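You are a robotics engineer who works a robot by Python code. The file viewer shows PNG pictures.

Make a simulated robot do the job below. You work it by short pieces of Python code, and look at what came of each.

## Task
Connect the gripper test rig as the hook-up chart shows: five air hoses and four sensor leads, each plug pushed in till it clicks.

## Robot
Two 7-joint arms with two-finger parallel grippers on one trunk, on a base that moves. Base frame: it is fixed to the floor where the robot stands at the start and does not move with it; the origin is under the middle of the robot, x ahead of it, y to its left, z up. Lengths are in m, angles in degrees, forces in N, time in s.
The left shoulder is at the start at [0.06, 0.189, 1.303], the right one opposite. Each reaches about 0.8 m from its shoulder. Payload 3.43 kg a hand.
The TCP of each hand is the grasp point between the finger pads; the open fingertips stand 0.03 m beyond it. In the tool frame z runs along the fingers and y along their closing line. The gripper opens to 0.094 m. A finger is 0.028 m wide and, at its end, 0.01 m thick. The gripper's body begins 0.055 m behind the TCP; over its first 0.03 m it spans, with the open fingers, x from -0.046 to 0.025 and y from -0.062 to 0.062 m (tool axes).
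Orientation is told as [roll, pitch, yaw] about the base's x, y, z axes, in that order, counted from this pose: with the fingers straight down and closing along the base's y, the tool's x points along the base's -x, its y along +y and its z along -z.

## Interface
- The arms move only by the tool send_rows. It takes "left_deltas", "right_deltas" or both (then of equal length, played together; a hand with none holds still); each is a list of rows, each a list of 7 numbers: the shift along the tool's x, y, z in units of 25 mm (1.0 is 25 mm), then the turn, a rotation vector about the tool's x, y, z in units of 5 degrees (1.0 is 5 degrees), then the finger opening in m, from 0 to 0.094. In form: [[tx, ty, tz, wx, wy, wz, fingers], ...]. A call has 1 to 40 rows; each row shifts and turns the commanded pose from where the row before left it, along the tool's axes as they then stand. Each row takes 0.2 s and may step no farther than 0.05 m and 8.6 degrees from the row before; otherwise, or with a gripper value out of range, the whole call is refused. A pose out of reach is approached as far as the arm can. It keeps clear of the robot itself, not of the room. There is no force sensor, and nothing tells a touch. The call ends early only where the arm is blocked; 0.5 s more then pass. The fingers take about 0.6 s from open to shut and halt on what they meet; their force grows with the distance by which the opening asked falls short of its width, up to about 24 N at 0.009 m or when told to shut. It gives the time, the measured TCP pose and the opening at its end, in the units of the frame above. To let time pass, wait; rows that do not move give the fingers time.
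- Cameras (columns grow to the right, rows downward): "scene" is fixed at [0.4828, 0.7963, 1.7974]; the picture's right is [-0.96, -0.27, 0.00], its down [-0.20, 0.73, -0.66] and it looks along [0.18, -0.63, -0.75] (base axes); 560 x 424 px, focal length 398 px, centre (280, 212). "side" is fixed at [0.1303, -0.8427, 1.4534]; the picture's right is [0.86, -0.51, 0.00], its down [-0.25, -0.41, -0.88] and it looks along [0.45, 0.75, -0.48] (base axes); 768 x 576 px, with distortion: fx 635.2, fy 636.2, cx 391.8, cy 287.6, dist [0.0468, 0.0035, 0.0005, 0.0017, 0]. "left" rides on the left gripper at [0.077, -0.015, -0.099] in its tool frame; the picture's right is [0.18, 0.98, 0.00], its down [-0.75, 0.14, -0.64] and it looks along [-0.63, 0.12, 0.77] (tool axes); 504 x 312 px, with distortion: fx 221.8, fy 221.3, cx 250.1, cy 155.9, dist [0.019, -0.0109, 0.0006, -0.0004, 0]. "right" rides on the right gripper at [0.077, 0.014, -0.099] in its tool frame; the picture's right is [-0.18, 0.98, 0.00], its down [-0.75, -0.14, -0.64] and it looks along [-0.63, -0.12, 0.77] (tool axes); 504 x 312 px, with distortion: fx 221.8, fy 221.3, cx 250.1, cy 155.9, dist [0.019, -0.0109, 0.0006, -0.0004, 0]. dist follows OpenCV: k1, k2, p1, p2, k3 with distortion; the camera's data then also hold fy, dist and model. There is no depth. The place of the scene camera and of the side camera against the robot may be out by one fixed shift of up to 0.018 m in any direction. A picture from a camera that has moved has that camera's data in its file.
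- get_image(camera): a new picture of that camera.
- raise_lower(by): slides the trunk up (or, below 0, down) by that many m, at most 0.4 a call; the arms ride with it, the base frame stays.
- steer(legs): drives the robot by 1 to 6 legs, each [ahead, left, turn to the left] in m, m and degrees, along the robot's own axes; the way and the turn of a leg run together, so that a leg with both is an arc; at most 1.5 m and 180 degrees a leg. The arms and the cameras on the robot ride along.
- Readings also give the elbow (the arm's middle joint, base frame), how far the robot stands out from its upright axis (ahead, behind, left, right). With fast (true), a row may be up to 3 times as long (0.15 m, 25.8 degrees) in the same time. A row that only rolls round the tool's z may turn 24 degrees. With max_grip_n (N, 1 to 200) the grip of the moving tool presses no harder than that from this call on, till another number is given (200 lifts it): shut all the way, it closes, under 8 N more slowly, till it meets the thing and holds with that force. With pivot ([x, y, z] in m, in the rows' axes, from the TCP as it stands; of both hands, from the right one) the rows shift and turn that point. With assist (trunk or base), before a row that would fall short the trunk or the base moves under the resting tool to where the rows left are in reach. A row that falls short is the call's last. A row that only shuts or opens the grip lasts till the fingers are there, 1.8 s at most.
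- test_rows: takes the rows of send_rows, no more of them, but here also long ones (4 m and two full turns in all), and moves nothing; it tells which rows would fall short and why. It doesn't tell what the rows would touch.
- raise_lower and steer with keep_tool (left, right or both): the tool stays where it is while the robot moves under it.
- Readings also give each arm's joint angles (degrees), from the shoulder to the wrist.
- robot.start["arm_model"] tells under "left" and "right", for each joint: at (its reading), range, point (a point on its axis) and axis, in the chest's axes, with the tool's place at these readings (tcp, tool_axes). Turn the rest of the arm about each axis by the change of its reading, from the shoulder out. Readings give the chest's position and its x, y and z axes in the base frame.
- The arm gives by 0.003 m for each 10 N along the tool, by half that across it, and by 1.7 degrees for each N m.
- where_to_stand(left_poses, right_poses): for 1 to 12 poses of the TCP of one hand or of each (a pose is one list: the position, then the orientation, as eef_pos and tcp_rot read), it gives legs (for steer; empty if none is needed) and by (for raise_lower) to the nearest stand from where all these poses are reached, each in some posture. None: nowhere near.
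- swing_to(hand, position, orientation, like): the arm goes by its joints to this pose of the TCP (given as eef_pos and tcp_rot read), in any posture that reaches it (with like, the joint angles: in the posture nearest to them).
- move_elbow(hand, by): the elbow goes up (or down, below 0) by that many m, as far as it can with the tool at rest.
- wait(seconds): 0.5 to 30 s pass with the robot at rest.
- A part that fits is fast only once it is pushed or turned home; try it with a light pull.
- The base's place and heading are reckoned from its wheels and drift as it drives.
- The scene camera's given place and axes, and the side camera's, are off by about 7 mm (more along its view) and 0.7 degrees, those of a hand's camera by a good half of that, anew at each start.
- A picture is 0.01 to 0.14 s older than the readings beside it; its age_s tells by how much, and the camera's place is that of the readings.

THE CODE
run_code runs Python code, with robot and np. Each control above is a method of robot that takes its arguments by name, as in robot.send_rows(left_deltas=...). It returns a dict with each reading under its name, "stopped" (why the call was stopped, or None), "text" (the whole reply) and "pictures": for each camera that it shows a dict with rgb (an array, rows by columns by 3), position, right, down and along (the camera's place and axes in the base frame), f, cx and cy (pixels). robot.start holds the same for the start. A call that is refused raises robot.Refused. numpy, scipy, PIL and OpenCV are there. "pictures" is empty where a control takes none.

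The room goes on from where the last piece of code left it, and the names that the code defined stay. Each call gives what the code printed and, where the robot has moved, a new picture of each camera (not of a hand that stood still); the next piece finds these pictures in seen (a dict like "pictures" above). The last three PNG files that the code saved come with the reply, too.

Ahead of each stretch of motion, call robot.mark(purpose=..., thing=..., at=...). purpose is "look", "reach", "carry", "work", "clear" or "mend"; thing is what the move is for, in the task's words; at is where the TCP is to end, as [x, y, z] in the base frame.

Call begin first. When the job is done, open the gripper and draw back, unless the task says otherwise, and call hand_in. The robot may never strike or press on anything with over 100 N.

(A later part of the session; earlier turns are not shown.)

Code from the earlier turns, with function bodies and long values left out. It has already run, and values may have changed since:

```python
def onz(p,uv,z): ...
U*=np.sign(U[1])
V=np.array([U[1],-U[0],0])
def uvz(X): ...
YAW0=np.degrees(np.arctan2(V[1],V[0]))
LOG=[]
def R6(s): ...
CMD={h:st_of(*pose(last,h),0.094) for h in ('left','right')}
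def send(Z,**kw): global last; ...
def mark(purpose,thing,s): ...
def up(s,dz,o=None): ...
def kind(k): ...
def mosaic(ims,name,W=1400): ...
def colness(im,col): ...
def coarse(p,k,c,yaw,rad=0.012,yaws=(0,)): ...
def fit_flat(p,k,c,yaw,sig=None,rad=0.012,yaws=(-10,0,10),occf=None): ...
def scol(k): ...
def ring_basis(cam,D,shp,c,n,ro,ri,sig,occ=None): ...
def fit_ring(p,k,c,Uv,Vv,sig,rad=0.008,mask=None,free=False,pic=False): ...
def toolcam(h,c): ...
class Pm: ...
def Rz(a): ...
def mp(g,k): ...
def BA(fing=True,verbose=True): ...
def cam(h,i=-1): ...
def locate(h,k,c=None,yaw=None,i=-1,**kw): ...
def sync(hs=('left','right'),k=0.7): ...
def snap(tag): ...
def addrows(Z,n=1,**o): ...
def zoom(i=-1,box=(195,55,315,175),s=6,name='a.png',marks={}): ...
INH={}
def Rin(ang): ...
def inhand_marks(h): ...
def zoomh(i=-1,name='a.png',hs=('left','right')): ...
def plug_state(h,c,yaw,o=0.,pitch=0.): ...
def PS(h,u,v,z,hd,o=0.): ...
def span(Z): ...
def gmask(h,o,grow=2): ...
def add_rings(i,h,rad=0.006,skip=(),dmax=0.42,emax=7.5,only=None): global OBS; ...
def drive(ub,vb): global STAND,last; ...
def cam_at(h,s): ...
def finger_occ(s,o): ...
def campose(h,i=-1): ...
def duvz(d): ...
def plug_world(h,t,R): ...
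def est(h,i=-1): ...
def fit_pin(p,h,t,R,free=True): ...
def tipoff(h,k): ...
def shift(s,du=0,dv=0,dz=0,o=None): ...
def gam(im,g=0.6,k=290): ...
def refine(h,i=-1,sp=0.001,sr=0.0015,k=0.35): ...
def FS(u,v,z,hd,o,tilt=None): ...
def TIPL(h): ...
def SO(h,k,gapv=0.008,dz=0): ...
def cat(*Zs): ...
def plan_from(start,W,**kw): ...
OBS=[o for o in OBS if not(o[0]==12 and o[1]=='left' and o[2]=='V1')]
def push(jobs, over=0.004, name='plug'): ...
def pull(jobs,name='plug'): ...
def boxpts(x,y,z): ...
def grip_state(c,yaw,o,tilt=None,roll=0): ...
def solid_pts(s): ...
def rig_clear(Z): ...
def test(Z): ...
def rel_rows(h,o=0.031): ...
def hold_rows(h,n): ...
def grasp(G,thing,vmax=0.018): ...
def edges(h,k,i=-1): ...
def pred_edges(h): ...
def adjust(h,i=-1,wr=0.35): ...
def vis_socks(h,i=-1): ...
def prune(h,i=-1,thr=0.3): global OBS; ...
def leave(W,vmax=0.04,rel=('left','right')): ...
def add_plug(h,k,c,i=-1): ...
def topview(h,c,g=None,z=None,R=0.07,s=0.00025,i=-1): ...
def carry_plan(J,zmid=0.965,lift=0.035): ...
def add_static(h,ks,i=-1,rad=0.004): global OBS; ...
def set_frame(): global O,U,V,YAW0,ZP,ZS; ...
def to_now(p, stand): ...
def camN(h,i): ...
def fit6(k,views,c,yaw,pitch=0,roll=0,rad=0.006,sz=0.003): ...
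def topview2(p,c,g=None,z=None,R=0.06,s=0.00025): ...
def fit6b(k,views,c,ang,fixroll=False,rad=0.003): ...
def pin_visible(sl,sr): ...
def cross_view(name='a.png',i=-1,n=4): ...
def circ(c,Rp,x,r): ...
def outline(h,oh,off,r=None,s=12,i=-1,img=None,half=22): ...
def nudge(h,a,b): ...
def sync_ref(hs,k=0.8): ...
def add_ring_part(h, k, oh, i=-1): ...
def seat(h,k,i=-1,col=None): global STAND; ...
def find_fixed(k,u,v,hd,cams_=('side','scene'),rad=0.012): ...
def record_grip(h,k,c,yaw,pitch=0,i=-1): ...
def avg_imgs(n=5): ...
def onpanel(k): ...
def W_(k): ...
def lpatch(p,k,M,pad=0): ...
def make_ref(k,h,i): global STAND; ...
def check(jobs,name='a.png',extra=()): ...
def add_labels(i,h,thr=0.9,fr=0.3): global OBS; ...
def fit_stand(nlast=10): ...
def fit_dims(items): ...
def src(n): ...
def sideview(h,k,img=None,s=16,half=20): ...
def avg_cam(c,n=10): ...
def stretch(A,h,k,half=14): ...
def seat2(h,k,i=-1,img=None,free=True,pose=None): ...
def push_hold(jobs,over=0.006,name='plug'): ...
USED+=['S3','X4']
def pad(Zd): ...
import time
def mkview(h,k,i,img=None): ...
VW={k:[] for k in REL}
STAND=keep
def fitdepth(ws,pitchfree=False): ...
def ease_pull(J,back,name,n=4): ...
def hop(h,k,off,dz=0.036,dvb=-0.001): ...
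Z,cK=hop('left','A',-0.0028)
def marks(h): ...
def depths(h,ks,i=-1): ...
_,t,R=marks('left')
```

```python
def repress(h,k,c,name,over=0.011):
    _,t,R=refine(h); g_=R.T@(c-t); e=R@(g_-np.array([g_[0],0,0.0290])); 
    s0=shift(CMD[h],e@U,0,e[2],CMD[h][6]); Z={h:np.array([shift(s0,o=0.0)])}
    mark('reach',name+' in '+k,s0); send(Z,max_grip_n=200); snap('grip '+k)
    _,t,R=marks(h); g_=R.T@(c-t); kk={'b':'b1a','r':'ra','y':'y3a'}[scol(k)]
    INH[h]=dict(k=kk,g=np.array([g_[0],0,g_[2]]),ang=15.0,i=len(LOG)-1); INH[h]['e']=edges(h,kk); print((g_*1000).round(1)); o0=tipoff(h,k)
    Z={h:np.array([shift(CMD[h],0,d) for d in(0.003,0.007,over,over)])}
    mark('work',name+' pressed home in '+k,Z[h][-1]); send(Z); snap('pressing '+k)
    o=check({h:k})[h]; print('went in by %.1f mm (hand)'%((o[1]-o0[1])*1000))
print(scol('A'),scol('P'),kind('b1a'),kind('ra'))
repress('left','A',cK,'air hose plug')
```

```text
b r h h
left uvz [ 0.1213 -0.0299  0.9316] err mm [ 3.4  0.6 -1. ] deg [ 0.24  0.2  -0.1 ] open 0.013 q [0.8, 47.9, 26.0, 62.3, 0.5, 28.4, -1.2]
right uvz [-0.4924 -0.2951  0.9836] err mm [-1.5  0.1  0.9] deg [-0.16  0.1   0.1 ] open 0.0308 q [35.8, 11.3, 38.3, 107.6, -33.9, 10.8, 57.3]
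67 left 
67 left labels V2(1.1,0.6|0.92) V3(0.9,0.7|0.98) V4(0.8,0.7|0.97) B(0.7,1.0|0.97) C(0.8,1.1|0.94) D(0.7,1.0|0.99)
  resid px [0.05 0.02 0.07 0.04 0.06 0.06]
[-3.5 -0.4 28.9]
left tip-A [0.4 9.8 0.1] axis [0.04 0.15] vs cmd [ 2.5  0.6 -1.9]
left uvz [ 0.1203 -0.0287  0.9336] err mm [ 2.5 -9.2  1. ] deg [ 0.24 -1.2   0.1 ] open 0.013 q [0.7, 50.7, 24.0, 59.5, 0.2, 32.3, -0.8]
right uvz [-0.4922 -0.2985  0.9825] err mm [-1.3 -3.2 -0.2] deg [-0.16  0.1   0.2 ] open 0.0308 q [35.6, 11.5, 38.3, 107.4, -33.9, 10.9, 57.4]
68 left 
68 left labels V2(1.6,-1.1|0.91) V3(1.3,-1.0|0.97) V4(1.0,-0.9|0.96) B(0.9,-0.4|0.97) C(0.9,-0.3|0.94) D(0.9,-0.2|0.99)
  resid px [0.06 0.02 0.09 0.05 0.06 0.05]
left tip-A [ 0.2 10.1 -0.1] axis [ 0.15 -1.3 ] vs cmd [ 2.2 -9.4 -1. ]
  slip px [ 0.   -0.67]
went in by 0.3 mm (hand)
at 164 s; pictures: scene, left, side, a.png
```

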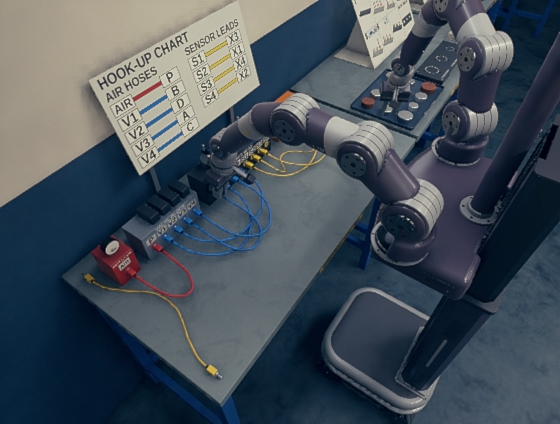

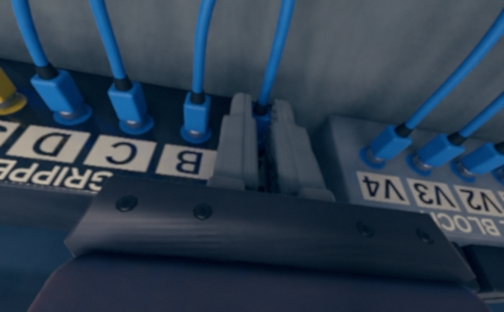

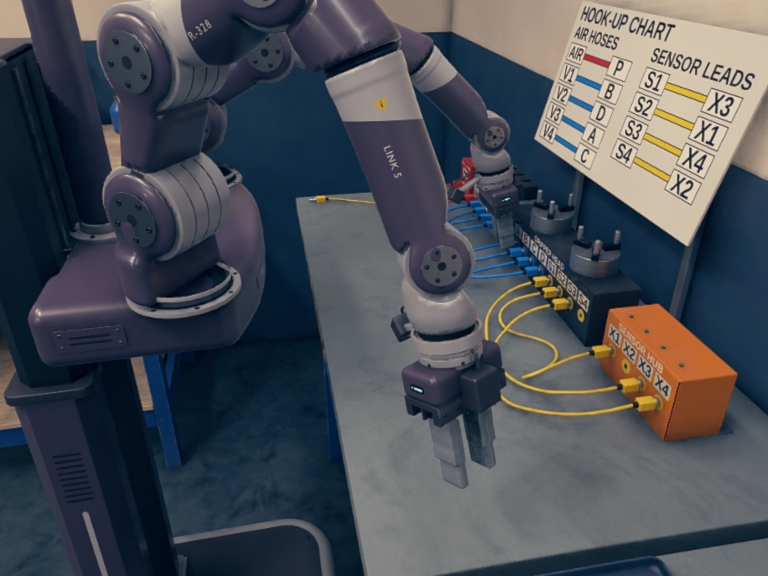

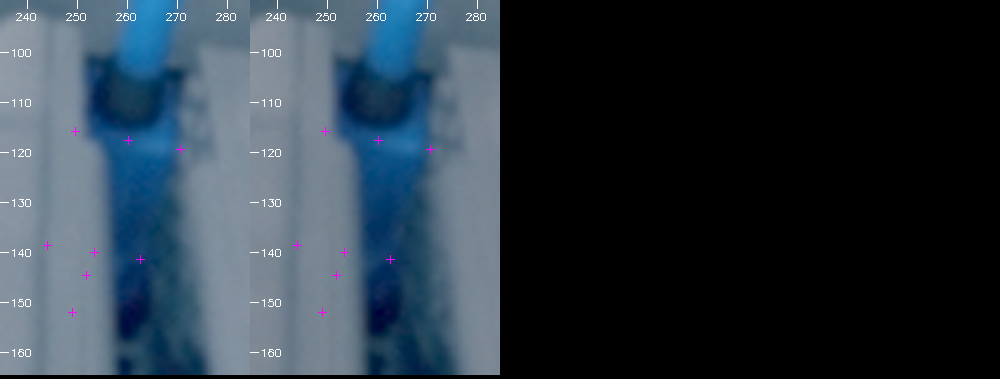

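```python
for i in (66,67,68):
    for k in ['A','B','C','D','V4','V3','V2','S1']:
        if k=='A' and i>66: continue
        w=mkview('left',k,i)
        if w: VW[k].append(w)
t0=time.time(); RES={}
def pick(ws,n=4):
    ws=sorted(ws,key=lambda w:w['ang']); idx=sorted(set(np.round(np.linspace(0,len(ws)-1,min(n,len(ws)))).astype(int))); return [ws[j] for j in idx]
for k in ['A','B','C','D','V4','V3','V2','V1','P','AIR','S2','S3','X1','X3']:
    ws=pick(VW[k]); x,e=fitdepth(ws,True); RES[k]=x
    print(k,[int(w['ang']) for w in ws],'depth %.2f roll %.0f yaw %.1f pitch %.1f lat %.1f dz %.1f rms %.1f'%(x[0]*1000-1.9,x[1],x[2],x[3],x[4]*1000,x[5]*1000,e))
print(time.time()-t0)
```

```text
A [-37, -32, 28, 55] depth -1.45 roll 2 yaw 0.2 pitch 3.4 lat -0.3 dz 0.5 rms 6.8
B [-43, 12, 48, 53] depth -1.22 roll 3 yaw -1.1 pitch 1.2 lat 0.7 dz 0.0 rms 6.7
C [-30, 42, 43, 55] depth -2.17 roll 2 yaw 0.2 pitch 1.6 lat -0.1 dz 0.5 rms 7.2
D [-52, -43, 42, 53] depth -1.15 roll 0 yaw 0.5 pitch 2.1 lat 0.0 dz 0.5 rms 8.0
V4 [46, 46, 47] depth -1.99 roll 3 yaw -0.5 pitch 0.9 lat 1.1 dz -0.2 rms 5.7
V3 [54, 55, 56] depth -2.30 roll 4 yaw -0.2 pitch 1.4 lat 1.2 dz -0.0 rms 6.6
V2 [32, 38, 42, 43] depth -1.29 roll 3 yaw 0.1 pitch 2.1 lat 0.7 dz -0.1 rms 5.1
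V1 [42, 43, 52, 53] depth -1.41 roll 4 yaw 1.6 pitch 1.9 lat 0.2 dz 0.1 rms 5.5
P [53, 55] depth -1.23 roll 4 yaw 0.4 pitch 1.8 lat 0.2 dz 0.1 rms 7.6
AIR [31, 37, 50, 55] depth -1.60 roll 5 yaw -2.2 pitch 0.4 lat -0.0 dz 0.1 rms 6.2
S2 [-12, -11, -11, -10] depth -0.64 roll 2 yaw -1.4 pitch 0.7 lat -0.8 dz 0.1 rms 9.6
S3 [-31, -30, -29] depth -1.31 roll -1 yaw -0.5 pitch 2.3 lat -0.0 dz 1.2 rms 9.9
X1 [40, 43, 45, 45] depth -0.01 roll 2 yaw 0.1 pitch 2.8 lat 0.7 dz -0.2 rms 9.6
X3 [11, 11, 12, 12] depth -0.66 roll -3 yaw 0.3 pitch 2.6 lat 0.1 dz -0.2 rms 8.7
83.00485277175903
at 164 s; pictures: none, as the robot has not moved
```

```python
def rear_v(h,i,kk,zoff=0.003):
    global STAND
    keep=STAND; STAND=LOG[i]['stand']; set_frame()
    p=refine(h,i)[0]; e=edges(h,kk,i); c0=260 if h=='left' else 245
    X=onz(p,(c0+(2 if h=='left' else -2.5),e[0]),0.9038+zoff); n=len([o for o in OBS if o[0]==i and o[1]==h]); r=uvz(X); STAND=keep; set_frame(); return r[1]*1000,n,e
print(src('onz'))
for lab,h,iis,kk in [('AIR','left',(9,10,11),'ra'),('P','right',(13,14),'ra'),('V1','left',(18,19),'b1a'),('B','right',(18,19),'b1a'),('V2','left',(24,25),'b1a'),('D','right',(24,25),'b1a'),('V3','left',(30,31),'b1a'),('A','right',(30,31),'b1a'),('V4','left',(36,37),'b1a'),('C','right',(36,37),'b1a'),('A','left',(67,68),'b1a'),
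                  ('S2','left',(45,46),'y3a'),('X1','right',(45,46),'y3a'),('S1','left',(54,55,63,64,65),'y3a'),('X3','right',(54,55),'y3a'),('S3','left',(59,60,61),'y3a'),('X4','right',(59,60,61),'y3a')]:
    print(lab,h,['%d: %.1f (n%d)'%((i,)+rear_v(h,i,kk)[:2]) for i in iis])
```

```text
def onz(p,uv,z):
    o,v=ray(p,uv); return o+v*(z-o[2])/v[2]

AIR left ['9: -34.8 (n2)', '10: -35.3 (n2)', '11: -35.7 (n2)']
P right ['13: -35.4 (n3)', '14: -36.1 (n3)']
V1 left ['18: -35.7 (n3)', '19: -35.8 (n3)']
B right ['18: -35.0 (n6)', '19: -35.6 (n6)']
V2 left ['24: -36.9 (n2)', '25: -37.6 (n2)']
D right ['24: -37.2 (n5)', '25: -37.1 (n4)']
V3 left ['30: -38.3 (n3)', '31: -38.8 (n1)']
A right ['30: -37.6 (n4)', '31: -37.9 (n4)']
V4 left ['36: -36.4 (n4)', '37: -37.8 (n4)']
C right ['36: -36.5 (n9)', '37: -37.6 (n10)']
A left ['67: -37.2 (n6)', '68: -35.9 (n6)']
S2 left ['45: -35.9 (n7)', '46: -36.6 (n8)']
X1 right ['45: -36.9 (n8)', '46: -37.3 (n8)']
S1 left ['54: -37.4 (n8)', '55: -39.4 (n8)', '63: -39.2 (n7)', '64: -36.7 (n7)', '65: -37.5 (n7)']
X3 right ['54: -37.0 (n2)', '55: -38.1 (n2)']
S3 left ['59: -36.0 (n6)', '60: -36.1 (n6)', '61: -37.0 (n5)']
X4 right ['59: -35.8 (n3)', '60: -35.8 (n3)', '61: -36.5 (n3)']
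at 164 s; pictures: none, as the robot has not moved
```

```python
def ease_hop(h,back,k,off,corr=(0,0,0)):
    s0=CMD[h].copy(); s1=shift(s0,0,-back); CMD[h]=s1.copy(); Z,c=hop(h,k,off); CMD[h]=s0
    n=len(Z[h]); w=np.clip(np.arange(n)/(n-4),0,1); Z[h]=np.array([shift(s,corr[0]*a,corr[1]*a,corr[2]*a) for s,a in zip(Z[h],w)])
    return cat({h:np.array([s1])},Z),c
Z,cK=ease_hop('left',0.011,'V4',-0.0027,corr=(-0.002,0,0.0015)); test(Z)
print(np.array([uvz(s[:3]+R6(s)@[0,0,0.03]) for s in Z['left']]).round(4))
```

```text
rows 13 gap 0.476 rig/table {'left': (0.009, 0.0411)} every row is in reach
[[ 0.1178 -0.0228  0.9036]
 [ 0.1178 -0.0228  0.9036]
 [ 0.1176 -0.0268  0.9218]
 [ 0.1196 -0.0278  0.9298]
 [ 0.1315 -0.0284  0.9375]
 [ 0.1496 -0.0277  0.9382]
 [ 0.1676 -0.0271  0.9388]
 [ 0.1857 -0.0264  0.9394]
 [ 0.2037 -0.0257  0.9392]
 [ 0.2117 -0.0233  0.9244]
 [ 0.2129 -0.0226  0.9107]
 [ 0.2129 -0.0226  0.9043]
 [ 0.2129 -0.0226  0.9043]]
at 164 s; pictures: scene, side
```

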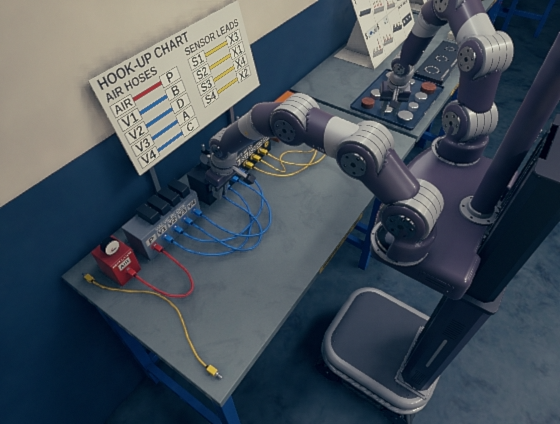

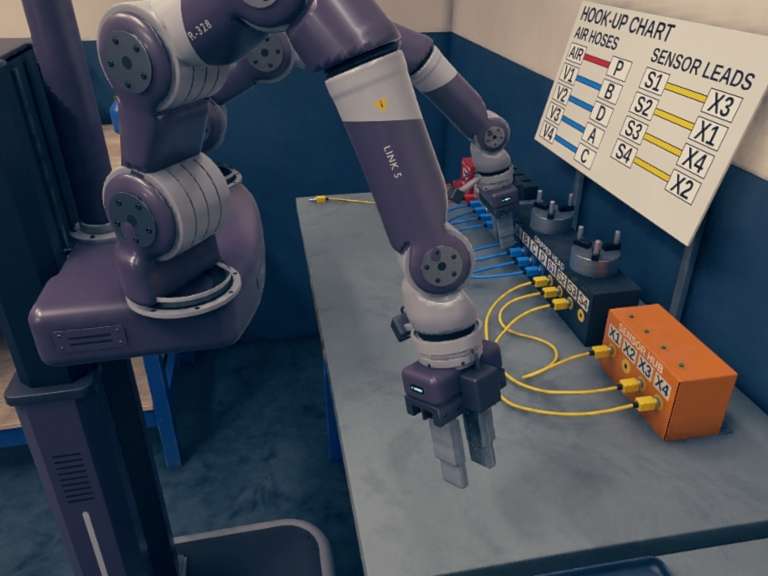

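```python
def do_hop(h,Z,k,name):
    mark('clear',name,Z[h][2]); send({h:Z[h][:1]})
    mark('reach',name+' in '+k+', which stands proud',Z[h][-1]); send({h:Z[h][1:]},max_grip_n=200); snap('around '+k)
    _,t,R=marks(h); print('vs cmd',duvz(t-CMD[h][:3]),'plug in tool',(R.T@(cK-t)*1000).round(1))
do_hop('left',Z,'V4','air hose plug')
depths('left',['A','B','C','V4','V3','V2','V1'])
```

```text
left uvz [ 0.1199 -0.0302  0.9321] err mm [ 2.1  0.3 -0.5] deg [ 0.24 -0.4   0.1 ] open 0.013 q [0.7, 48.3, 25.6, 61.9, 0.0, 29.4, -0.6]
right uvz [-0.4925 -0.2934  0.9816] err mm [-1.6  1.9 -1.1] deg [-0.16 -0.1   0.1 ] open 0.0308 q [35.6, 11.5, 38.3, 107.4, -33.8, 10.9, 57.3]
left uvz [ 0.2132 -0.0301  0.9329] err mm [ 0.3  0.3 -0.4] deg [ 0.24  0.1  -0.2 ] open 0.0288 q [11.6, 50.4, 24.3, 59.3, 6.0, 31.4, -16.2]
right uvz [-0.4919 -0.296   0.9811] err mm [-1.  -0.8 -1.6] deg [-0.16 -0.    0.2 ] open 0.0308 q [35.8, 11.2, 38.4, 107.7, -33.9, 10.7, 57.3]
69 left 
69 left labels P(0.1,0.3|0.98) V1(-0.1,0.3|0.92) V2(-0.2,0.3|0.93) V4(-0.2,0.4|0.89) A(0.2,0.7|0.99) B(0.4,0.7|0.99)
  resid px [0.05 0.01 0.06 0.04 0.01]
vs cmd [ 1.3  0.8 -1.4] plug in tool [-3.   0.7 29.9]
   A angle -35 depth -2.5 roll -1 yaw -2.4 lat -0.7 rms 8.0
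   V4 angle 10 depth -2.3 roll -1 yaw -1.0 lat -0.0 rms 6.7
   V2 angle 43 depth -2.7 roll 1 yaw 1.1 lat 0.1 rms 4.8
   V1 angle 52 depth -2.6 roll 3 yaw 3.8 lat 0.0 rms 5.7
at 168 s; pictures: scene, left, side
```

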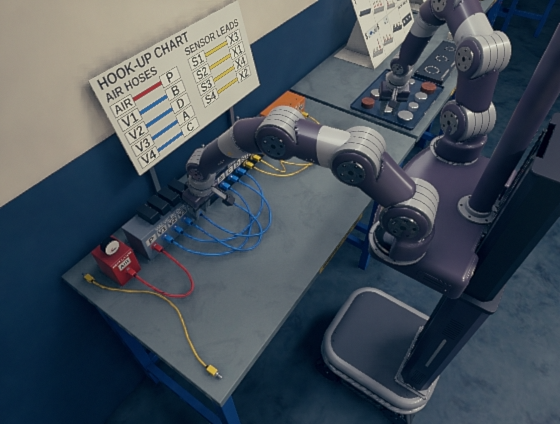

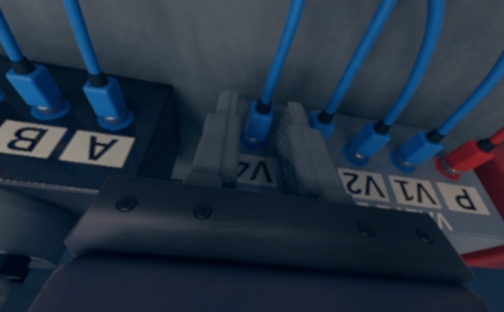

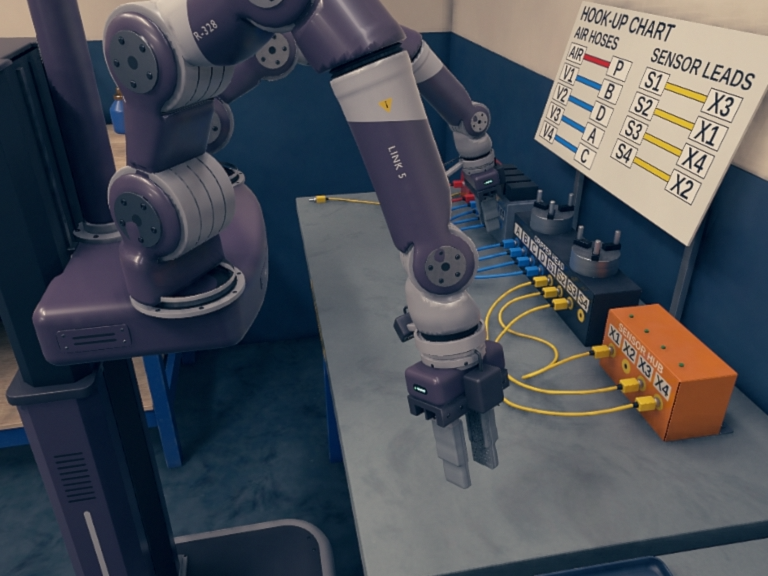

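```python
repress('left','V4',cK,'air hose plug')
```

```text
left uvz [ 0.2138 -0.0298  0.9329] err mm [0.2 0.5 0.5] deg [ 0.24 -0.   -0.2 ] open 0.0128 q [11.6, 50.5, 24.2, 59.1, 6.0, 31.5, -16.2]
right uvz [-0.4919 -0.2959  0.9811] err mm [-1.  -0.6 -1.6] deg [-0.16 -0.    0.2 ] open 0.0308 q [35.7, 11.2, 38.3, 107.6, -33.9, 10.8, 57.3]
70 left 
70 left labels P(-0.0,0.3|0.98) V1(-0.2,0.4|0.92) V2(-0.2,0.4|0.92) A(0.2,0.8|0.99) B(0.4,0.7|0.99)
  resid px [0.04 0.01 0.05 0.05 0.02]
[-2.8  0.  29.9]
left tip-V4 [0.  9.9 0.1] axis [0.09 0.12] vs cmd [ 1.3  1.  -0.5]
left uvz [ 0.2143 -0.027   0.9344] err mm [ 0.8 -7.6  2. ] deg [ 0.34 -1.   -0.2 ] open 0.0128 q [11.5, 53.0, 22.5, 56.5, 5.2, 34.4, -15.2]
right uvz [-0.4919 -0.2973  0.9829] err mm [-1.  -2.   0.2] deg [-0.26 -0.    0.3 ] open 0.0308 q [35.6, 11.4, 38.3, 107.5, -33.9, 10.9, 57.4]
71 left 
71 left labels P(0.5,-0.7|0.98) V1(0.2,-0.6|0.92) V2(0.1,-0.5|0.92) A(0.3,0.1|0.99) B(0.5,0.1|0.99)
  resid px [0.05 0.03 0.06 0.05 0.01]
left tip-V4 [ 0.2 11.4 -0.1] axis [ 0.12 -0.92] vs cmd [ 1.5 -8.  -0. ]
  slip px [-0.12  0.38]
went in by 1.5 mm (hand)
at 169 s; pictures: scene, left, side, a.png
```

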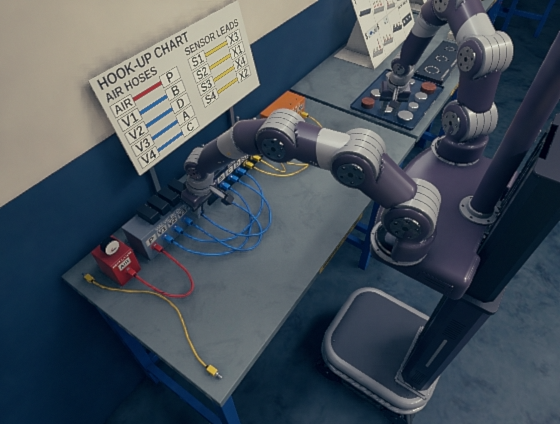

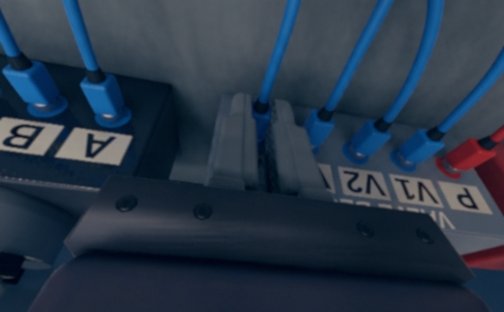

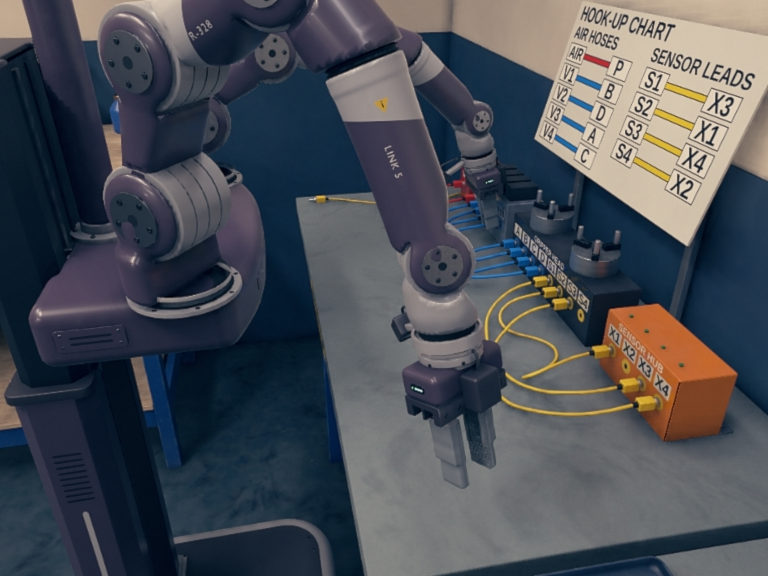

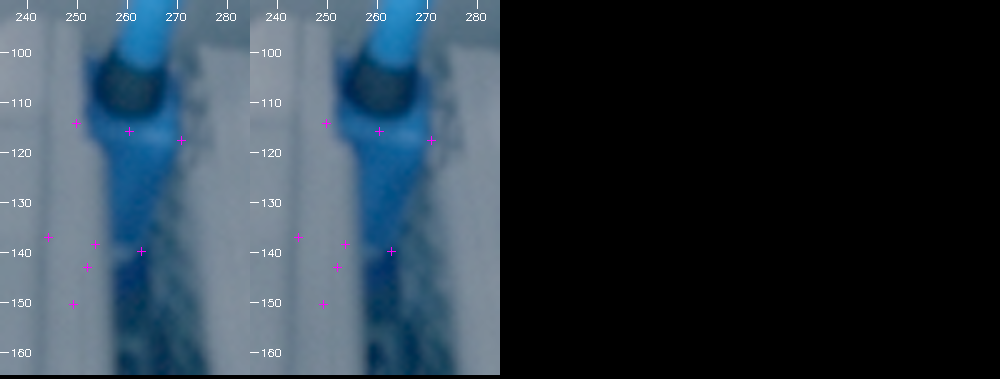

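```python
ease_pull({'left':'V4'},{'left':0.009},'air hose plug')
oo=check({'left':'V4'}); print(rear_v('left',70,'b1a')[0],rear_v('left',71,'b1a')[0],rear_v('left',72,'b1a')[0])
def hop2(h,k,off,corr=(0,0,0)):
    Z,c=hop(h,k,off,dz=0.030); n=len(Z[h]); w=np.clip(np.arange(n)/(n-4),0,1); Z[h]=np.array([shift(s,corr[0]*a,corr[1]*a,corr[2]*a) for s,a in zip(Z[h],w)]); return Z,c
Z,cK=hop2('left','V3',-0.0027,corr=(-0.0013,0,0.0007)); test(Z)
print(np.array([uvz(s[:3]+R6(s)@[0,0,0.03]) for s in Z['left']]).round(4))
```

```text
left uvz [ 0.2143 -0.0274  0.9339] err mm [0.7 1.  1.5] deg [ 0.34 -0.   -0.  ] open 0.0128 q [11.5, 50.9, 23.9, 58.7, 5.6, 31.8, -15.7]
right uvz [-0.4926 -0.2948  0.9825] err mm [-1.7  0.4 -0.2] deg [-0.36  0.   -0.  ] open 0.0308 q [35.6, 11.4, 38.3, 107.5, -33.8, 10.9, 57.4]
left uvz [ 0.216  -0.0296  0.9326] err mm [2.4 4.7 0.2] deg [ 0.14  0.4  -0.1 ] open 0.0139 q [11.6, 49.4, 24.9, 60.1, 6.0, 30.4, -16.4]
right uvz [-0.4926 -0.2953  0.9827] err mm [-1.6 -0.   0. ] deg [-0.36 -0.    0.1 ] open 0.0308 q [35.8, 11.1, 38.4, 107.8, -33.9, 10.7, 57.3]
72 left 
72 left labels P(1.4,-0.6|0.98) V1(1.0,-0.7|0.92) V2(0.8,-0.7|0.92) A(0.2,-0.4|0.99) B(0.2,-0.4|0.99)
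  resid px [0.06 0.04 0.04 0.05 0.03]
left tip-V4 [0.1 8.3 0.6] axis [-0.01  0.45] vs cmd [ 1.4  3.3 -0.2]
  slip px [2.73 1.09]
-37.133034206253235 -35.08194129843816 -36.384650390169185
rows 9 gap 0.564 rig/table {'left': (0.009, 0.0409)} every row is in reach
[[ 0.2136 -0.0266  0.9034]
 [ 0.2133 -0.0306  0.9216]
 [ 0.2163 -0.0319  0.9282]
 [ 0.2286 -0.03    0.9319]
 [ 0.2443 -0.0266  0.9329]
 [ 0.2527 -0.0231  0.9213]
 [ 0.2536 -0.0226  0.9092]
 [ 0.2536 -0.0226  0.9035]
 [ 0.2536 -0.0226  0.9035]]
at 171 s; pictures: scene, left, side, a.png
```

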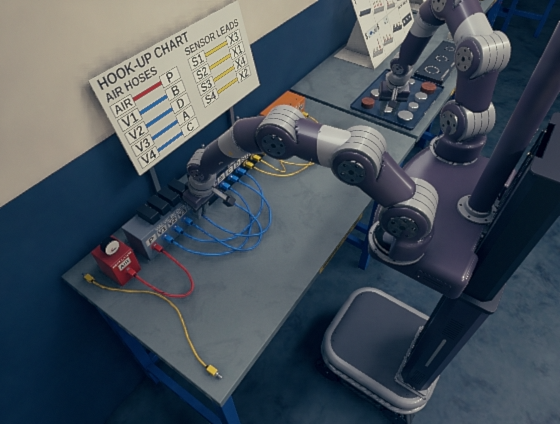

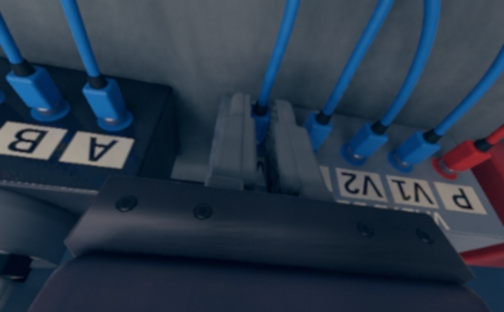

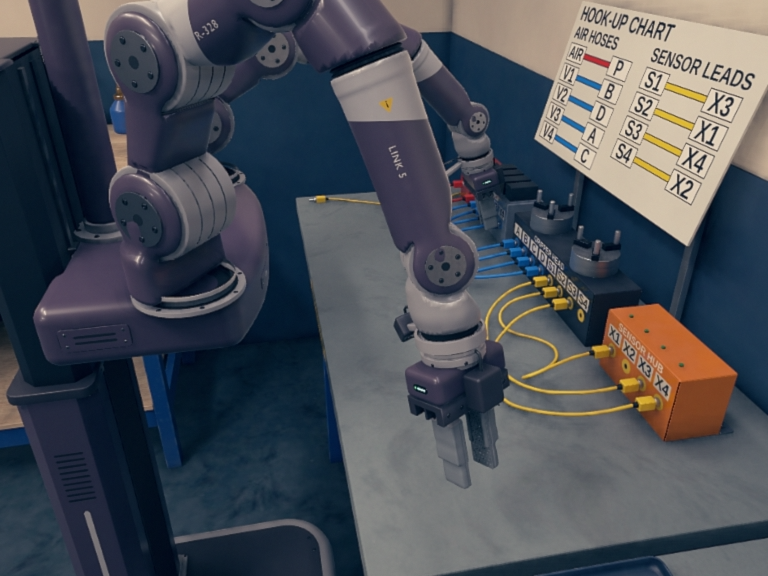

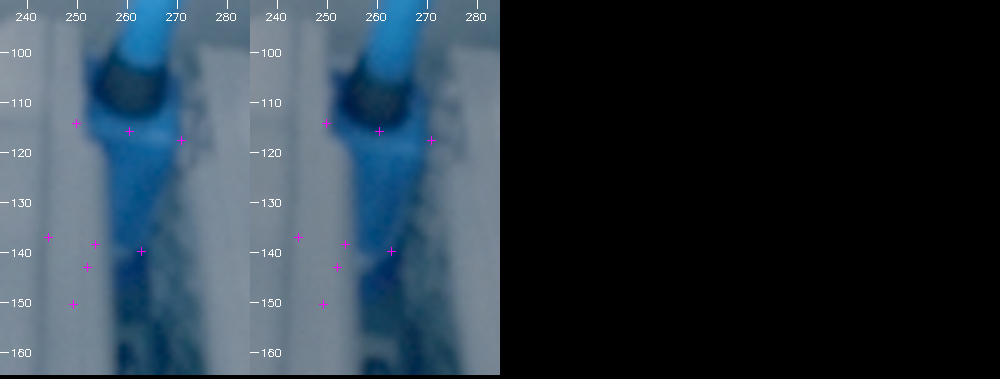

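```python
def go_hop(h,Z,k,name):
    mark('reach',name+' in '+k+', to press it home',Z[h][-1]); send(Z,max_grip_n=200); snap('around '+k)
    _,t,R=marks(h); print('vs cmd',duvz(t-CMD[h][:3]),'plug in tool',(R.T@(cK-t)*1000).round(1))
go_hop('left',Z,'V3','air hose plug')
depths('left',['A','V4','V3','V2','V1','P'])
repress('left','V3',cK,'air hose plug')
depths('left',['A','V4','V1','P'],-2)
```

```text
left uvz [ 0.2536 -0.0287  0.9324] err mm [-0.   1.7 -0.1] deg [ 0.04 -0.   -0.1 ] open 0.0289 q [16.1, 53.0, 22.6, 56.2, 7.7, 33.9, -21.9]
right uvz [-0.4926 -0.2953  0.9826] err mm [-1.6 -0.  -0.1] deg [-0.36 -0.    0.1 ] open 0.0308 q [35.8, 11.2, 38.4, 107.7, -33.9, 10.7, 57.3]
73 left 
73 left labels P(0.5,-0.2|0.99) V1(0.1,-0.3|0.92) V3(-0.4,-0.2|0.90) V4(-0.6,-0.1|0.99) A(-0.5,0.2|0.99)
  resid px [0.04 0.04 0.11 0.05]
vs cmd [ 1.9  1.6 -0.9] plug in tool [-2.4 -0.5 29.4]
   V3 angle 9 depth -2.8 roll -1 yaw -1.5 lat -0.2 rms 7.7
   V1 angle 42 depth -2.6 roll 3 yaw 3.1 lat -0.0 rms 4.8
   P angle 52 depth -2.0 roll 3 yaw 1.7 lat -0.1 rms 7.6
left uvz [ 0.2533 -0.0289  0.9325] err mm [0.2 1.5 0.4] deg [ 0.24 -0.   -0.  ] open 0.013 q [15.9, 52.9, 22.7, 56.3, 7.4, 33.8, -21.5]
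right uvz [-0.4923 -0.2952  0.9827] err mm [-1.4  0.   0. ] deg [-0.36  0.   -0.  ] open 0.0308 q [35.7, 11.2, 38.3, 107.6, -33.9, 10.8, 57.3]
74 left 
74 left labels P(0.8,0.8|0.99) V1(0.4,0.9|0.92) V4(0.2,1.0|0.97) A(0.9,1.5|0.99)
  resid px [0.06 0.03 0.11 0.08]
[-2.6 -0.3 29.5]
left tip-V3 [0.3 9.9 0. ] axis [0.02 0.08] vs cmd [ 2.2  1.3 -0.5]
left uvz [ 0.2547 -0.027   0.9326] err mm [ 1.6 -7.6  0.5] deg [ 0.24 -0.9  -0.1 ] open 0.013 q [15.6, 55.4, 20.9, 53.8, 6.4, 36.6, -20.1]
right uvz [-0.4911 -0.2973  0.9837] err mm [-0.2 -2.1  1. ] deg [-0.26 -0.1   0.4 ] open 0.0308 q [35.6, 11.4, 38.3, 107.4, -33.9, 10.9, 57.4]
75 left 
75 left labels P(1.9,0.4|0.99) V1(1.4,0.5|0.92) V4(0.6,0.6|0.97) A(0.6,0.9|0.99)
  resid px [0.04 0.02 0.08 0.06]
left tip-V3 [ 0.2 11.3 -0.1] axis [ 0.12 -0.84] vs cmd [ 2.  -7.8 -0. ]
  slip px [ 0.02 -0.04]
went in by 1.4 mm (hand)
   V4 angle -11 depth -2.1 roll 4 yaw -0.9 lat -0.2 rms 6.7
   V1 angle 42 depth -2.6 roll 1 yaw 3.3 lat 0.0 rms 5.3
   P angle 52 depth -2.0 roll 3 yaw 1.5 lat -0.2 rms 7.9
at 175 s; pictures: scene, left, side, a.png
```

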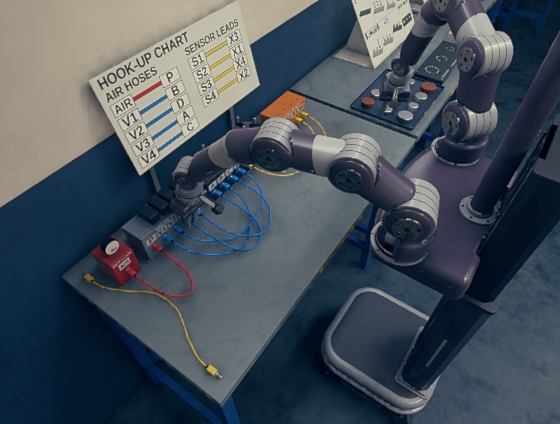

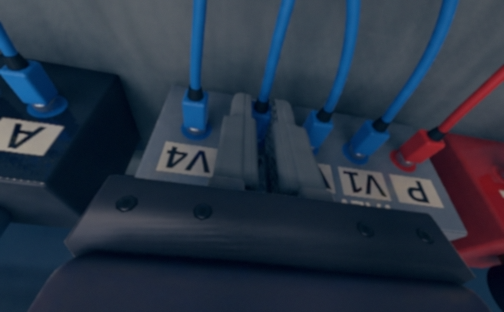

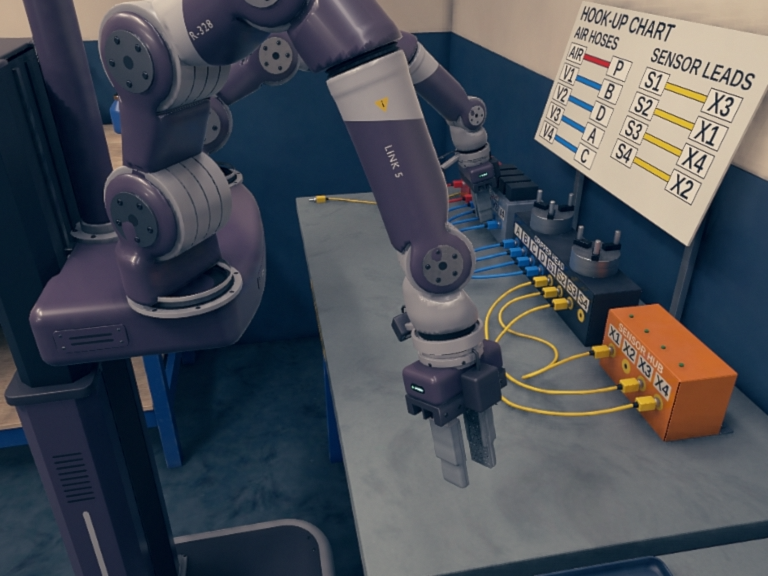

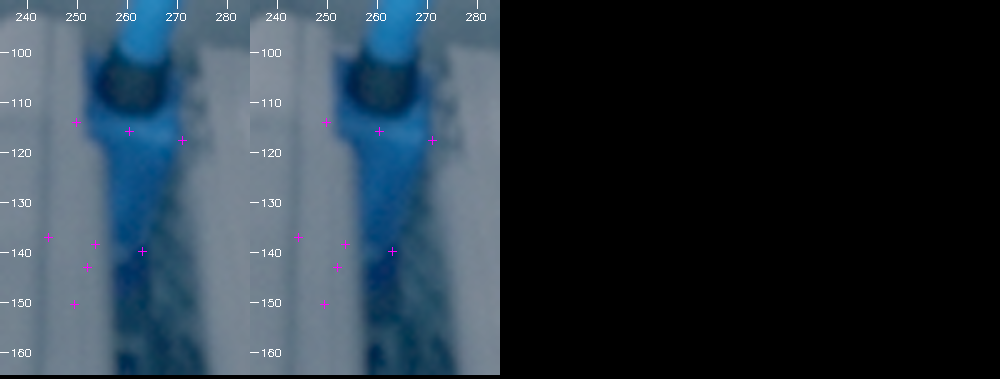

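```python
def ease(h,back,k):
    s=shift(CMD[h],0,-back); mark('clear','plug in '+k,up(s,0.02)); send({h:np.array([s])}); snap('eased '+k); marks(h); tipoff(h,k); print('slip',np.round(np.array(edges(h,INH[h]['k']))-INH[h]['e'],2))
ease('left',0.009,'V3')
print([round(rear_v('left',i,'b1a')[0],1) for i in(74,75,76)])
Z,cK=hop2('left','V2',-0.0027,corr=(-0.002,-0.001,0.0007)); print(rig_clear(Z))
go_hop('left',Z,'V2','air hose plug')
depths('left',['V4','V3','V2','V1','P','AIR'])
```

```text
left uvz [ 0.2546 -0.0274  0.9321] err mm [1.6 1.  0. ] deg [ 0.34 -0.    0.1 ] open 0.013 q [15.8, 53.2, 22.5, 56.0, 7.0, 34.0, -20.9]
right uvz [-0.4906 -0.2944  0.9827] err mm [0.3 0.8 0. ] deg [-0.16  0.    0.1 ] open 0.0308 q [35.6, 11.4, 38.3, 107.5, -33.8, 10.9, 57.4]
76 left 
76 left labels P(0.4,-1.4|0.99) V1(0.0,-1.3|0.92) V4(-0.4,-1.1|0.97) A(-0.1,-0.7|0.99)
  resid px [0.05 0.04 0.09 0.07]
left tip-V3 [ 0.2 11.3  0. ] axis [0.15 0.01] vs cmd [ 1.9  0.7 -0.5]
slip [-0.07  0.04  0.09]
[np.float64(-37.8), np.float64(-35.9), np.float64(-36.5)]
{'left': (0.007, 0.0405)}
left uvz [ 0.2932 -0.0304  0.9318] err mm [ 0.3  1.  -0.7] deg [-0.16 -0.2  -0.1 ] open 0.0287 q [20.1, 55.8, 20.8, 53.0, 8.6, 36.5, -26.6]
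right uvz [-0.4907 -0.2955  0.982 ] err mm [ 0.2 -0.2 -0.7] deg [-0.16 -0.    0.2 ] open 0.0308 q [35.8, 11.2, 38.3, 107.7, -33.9, 10.7, 57.3]
77 left 
77 left labels P(1.1,0.3|0.98) V2(1.0,0.2|0.87) V4(1.1,0.2|0.98)
vs cmd [ 0.7  0.6 -2. ] plug in tool [-4.6  1.3 28.9]
   V4 angle -29 depth -1.9 roll 1 yaw -0.5 lat -0.1 rms 7.9
   V2 angle 10 depth -2.0 roll 2 yaw -0.6 lat -0.1 rms 6.3
   P angle 42 depth -2.2 roll 2 yaw 2.0 lat -0.3 rms 7.2
at 177 s; pictures: scene, left, side
```

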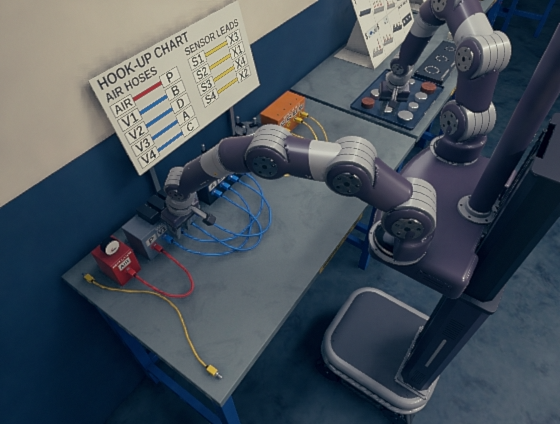

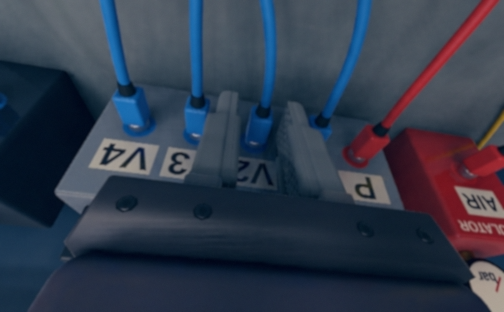

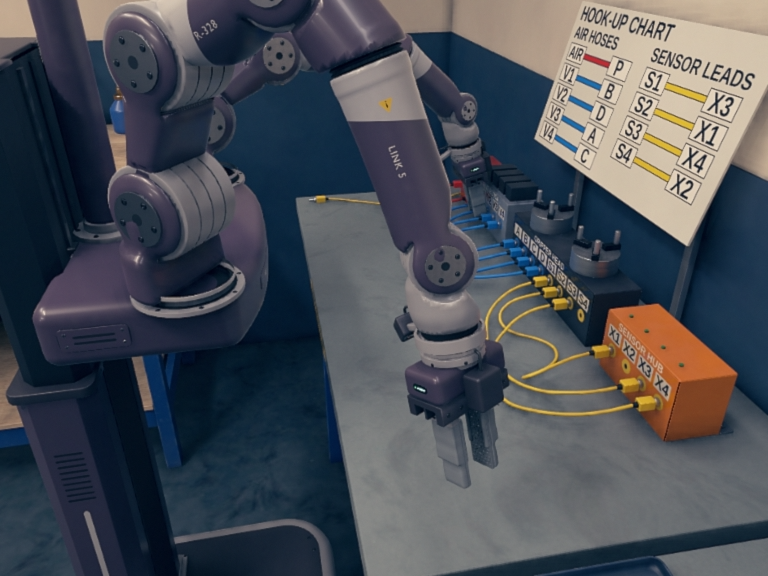

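```python
repress('left','V2',cK,'air hose plug')
depths('left',['V4','V3','P'],-2)
```

```text
left uvz [ 0.2946 -0.0314  0.9312] err mm [ 0.3  0.  -1.4] deg [-0.06 -0.3  -0.1 ] open 0.013 q [20.1, 56.1, 20.6, 52.7, 8.5, 36.8, -26.6]
right uvz [-0.4906 -0.2954  0.9821] err mm [ 0.3 -0.1 -0.6] deg [-0.16 -0.    0.2 ] open 0.0308 q [35.7, 11.2, 38.3, 107.6, -33.9, 10.8, 57.3]
78 left 
78 left labels P(0.8,-0.0|0.98) V3(-0.4,0.2|0.97) V4(-0.5,0.2|0.99)
  resid px [0.03 0.07 0.04]
[-4.3  0.1 28.9]
left tip-V2 [-0.2  9.9 -0.1] axis [-0.16 -0.17] vs cmd [ 0.6  1.  -2. ]
left uvz [ 0.296  -0.0302  0.933 ] err mm [ 1.8 -9.8  0.4] deg [-0.16 -1.6  -0.2 ] open 0.013 q [19.9, 58.9, 18.5, 50.0, 7.4, 40.3, -25.5]
right uvz [-0.4912 -0.2976  0.9826] err mm [-0.3 -2.4 -0.1] deg [-0.36 -0.1   0.3 ] open 0.0308 q [35.6, 11.4, 38.3, 107.5, -33.8, 10.9, 57.4]
79 left 
79 left labels P(2.0,0.5|0.98) V3(0.4,0.5|0.97) V4(0.1,0.6|0.99)
  resid px [0.02 0.06 0.02]
left tip-V2 [ 0.1 10.2 -0.1] axis [-0.35 -1.36] vs cmd [ 1.1 -9.2 -1.2]
  slip px [-0.16  0.07]
went in by 0.3 mm (hand)
   V4 angle -30 depth -1.8 roll 1 yaw -0.4 lat -0.1 rms 7.4
   V3 angle -11 depth -1.8 roll 5 yaw -1.1 lat -0.1 rms 6.3
   P angle 42 depth -2.2 roll 2 yaw 2.3 lat -0.1 rms 6.7
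at 179 s; pictures: scene, left, side, a.png
```

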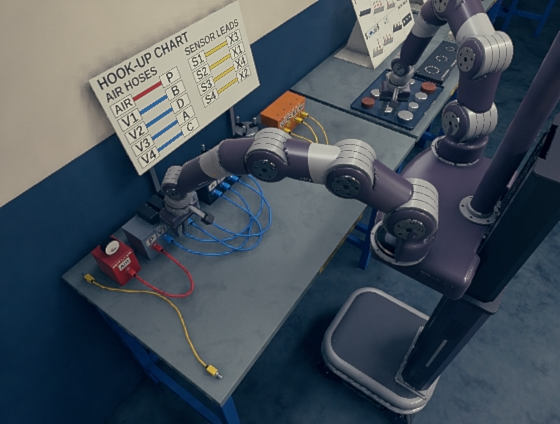

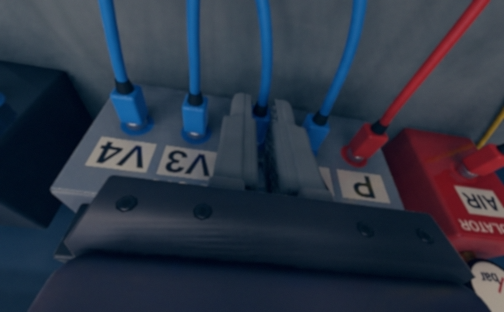

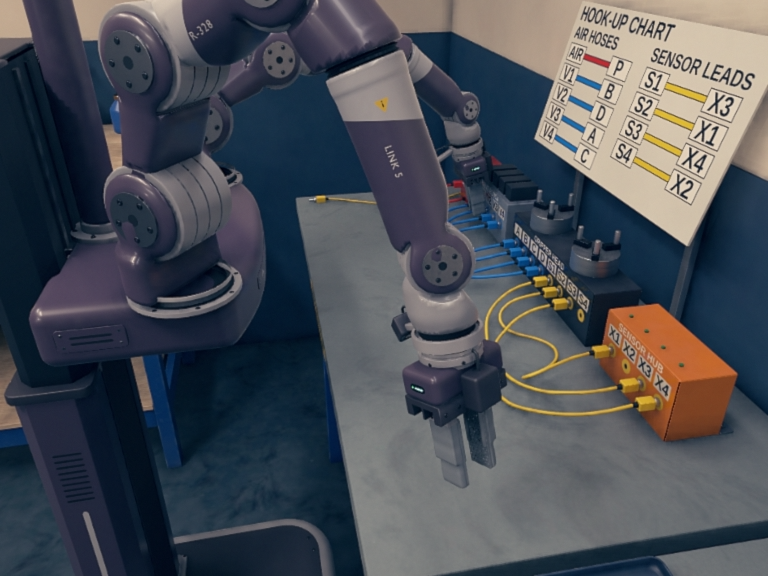

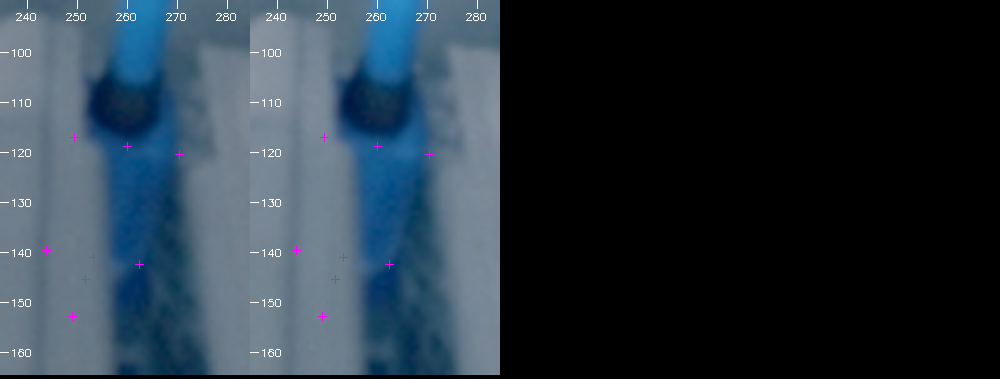

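```python
def ease_only(h,back,k):
    s=shift(CMD[h],0,-back); mark('clear','plug in '+k,up(s,0.02)); send({h:np.array([s])})
s_keep=CMD['left'].copy(); CMD['left']=shift(s_keep,0,-0.0105); Z,cK=hop2('left','V1',-0.0025,corr=(-0.001,-0.001,0.0015)); CMD['left']=s_keep
ease_only('left',0.0105,'V2'); print(rig_clear(Z))
go_hop('left',Z,'V1','air hose plug')
depths('left',['V4','V3','V2','V1','P','AIR'])
```

```text
left uvz [ 0.2945 -0.0305  0.9309] err mm [ 0.3  0.4 -1.7] deg [-0.16 -0.4   0.1 ] open 0.013 q [20.2, 56.3, 20.4, 52.6, 8.3, 37.2, -26.5]
right uvz [-0.4918 -0.294   0.9818] err mm [-0.9  1.2 -0.9] deg [-0.26 -0.    0.2 ] open 0.0308 q [35.6, 11.4, 38.3, 107.5, -33.9, 10.9, 57.4]
{'left': (0.0095, 0.0411)}
left uvz [ 0.3341 -0.0309  0.9319] err mm [ 0.2  0.3 -1.4] deg [-0.06  0.1  -0.1 ] open 0.029 q [24.3, 60.0, 18.0, 48.3, 9.9, 40.2, -31.3]
right uvz [-0.492  -0.2959  0.9818] err mm [-1.1 -0.6 -0.9] deg [-0.26  0.1   0.3 ] open 0.0308 q [35.7, 11.2, 38.3, 107.7, -33.9, 10.8, 57.3]
80 left 
80 left labels V1(0.1,-0.2|0.87) V3(0.1,-0.1|0.99) V4(0.1,-0.0|0.99)
vs cmd [ 0.8 -0.5 -1.8] plug in tool [-5.4  0.2 30.1]
   V4 angle -43 depth -1.9 roll 1 yaw -0.4 lat -0.1 rms 10.2
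   V3 angle -29 depth -2.2 roll 1 yaw -1.4 lat -0.2 rms 7.3
   V1 angle 9 depth -2.2 roll 1 yaw 0.9 lat -0.3 rms 5.6
   AIR angle 54 depth -1.9 roll 5 yaw -2.5 lat 0.2 rms 7.1
at 182 s; pictures: scene, left, side
```

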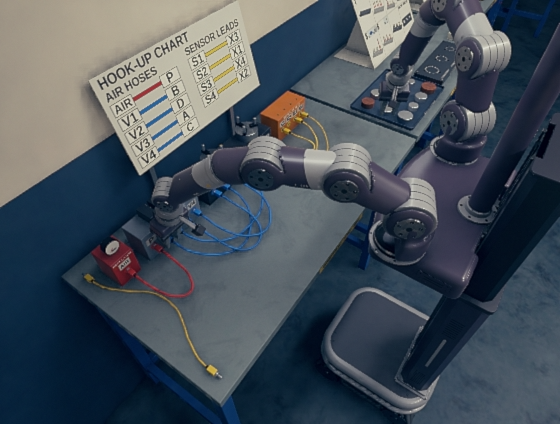

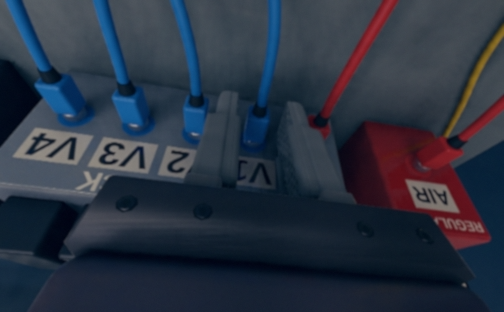

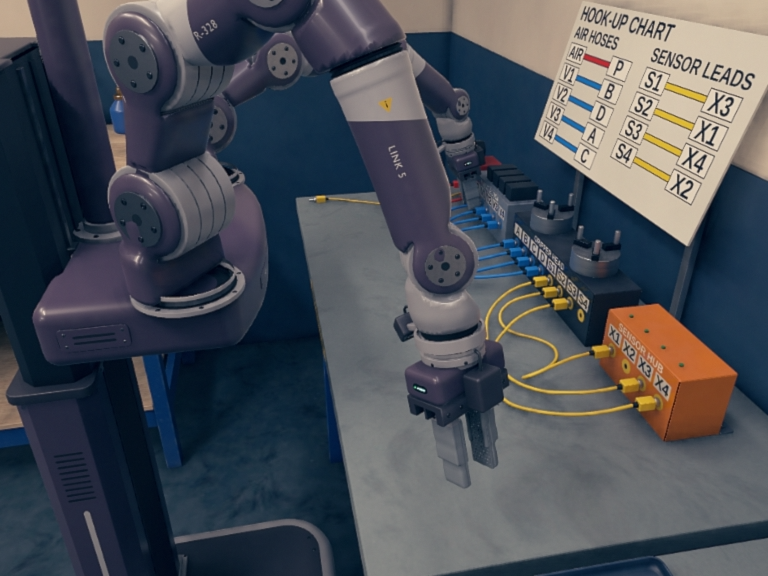

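```python
repress('left','V1',cK,'air hose plug')
depths('left',['V3','V2','P','AIR'],-2)
```

```text
left uvz [ 0.3343 -0.031   0.932 ] err mm [ 0.1  0.2 -0.2] deg [-0.06  0.1  -0.1 ] open 0.0134 q [24.3, 60.0, 18.0, 48.3, 9.9, 40.3, -31.3]
right uvz [-0.4921 -0.2958  0.9818] err mm [-1.2 -0.6 -0.9] deg [-0.26  0.1   0.2 ] open 0.0308 q [35.7, 11.2, 38.4, 107.6, -33.9, 10.8, 57.3]
81 left 
81 left labels V2(0.0,-0.0|0.93) V3(0.0,-0.0|0.99) V4(0.1,-0.0|0.99)
  resid px [0.01 0.01 0.01]
[-5.5  0.  30.2]
left tip-V1 [-0.1 10.1  0. ] axis [-0.1   0.08] vs cmd [ 0.8 -0.6 -0.7]
left uvz [ 0.336  -0.03    0.9333] err mm [ 1.9 -9.8  1.1] deg [-0.06 -1.   -0.4 ] open 0.0133 q [24.0, 63.3, 15.4, 45.1, 8.5, 44.0, -29.6]
right uvz [-0.4921 -0.2973  0.9831] err mm [-1.2 -2.1  0.4] deg [-0.26 -0.1   0.3 ] open 0.0308 q [35.6, 11.4, 38.3, 107.5, -33.9, 10.9, 57.4]
82 left 
82 left labels V2(0.9,1.1|0.93) V3(1.0,1.2|0.99) V4(1.2,1.2|0.99)
  resid px [0.03 0.02 0.02]
left tip-V1 [ 0.3 10.3 -0.1] axis [-0.   -1.06] vs cmd [  1.2 -10.9   0.1]
  slip px [-0.21 -0.51]
went in by 0.2 mm (hand)
   V3 angle -29 depth -2.2 roll 1 yaw -1.8 lat -0.5 rms 7.7
   V2 angle -11 depth -2.3 roll 5 yaw -1.4 lat -0.1 rms 7.0
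   AIR angle 54 depth -1.8 roll 5 yaw -2.4 lat 0.3 rms 7.2
at 183 s; pictures: scene, left, side, a.png
```

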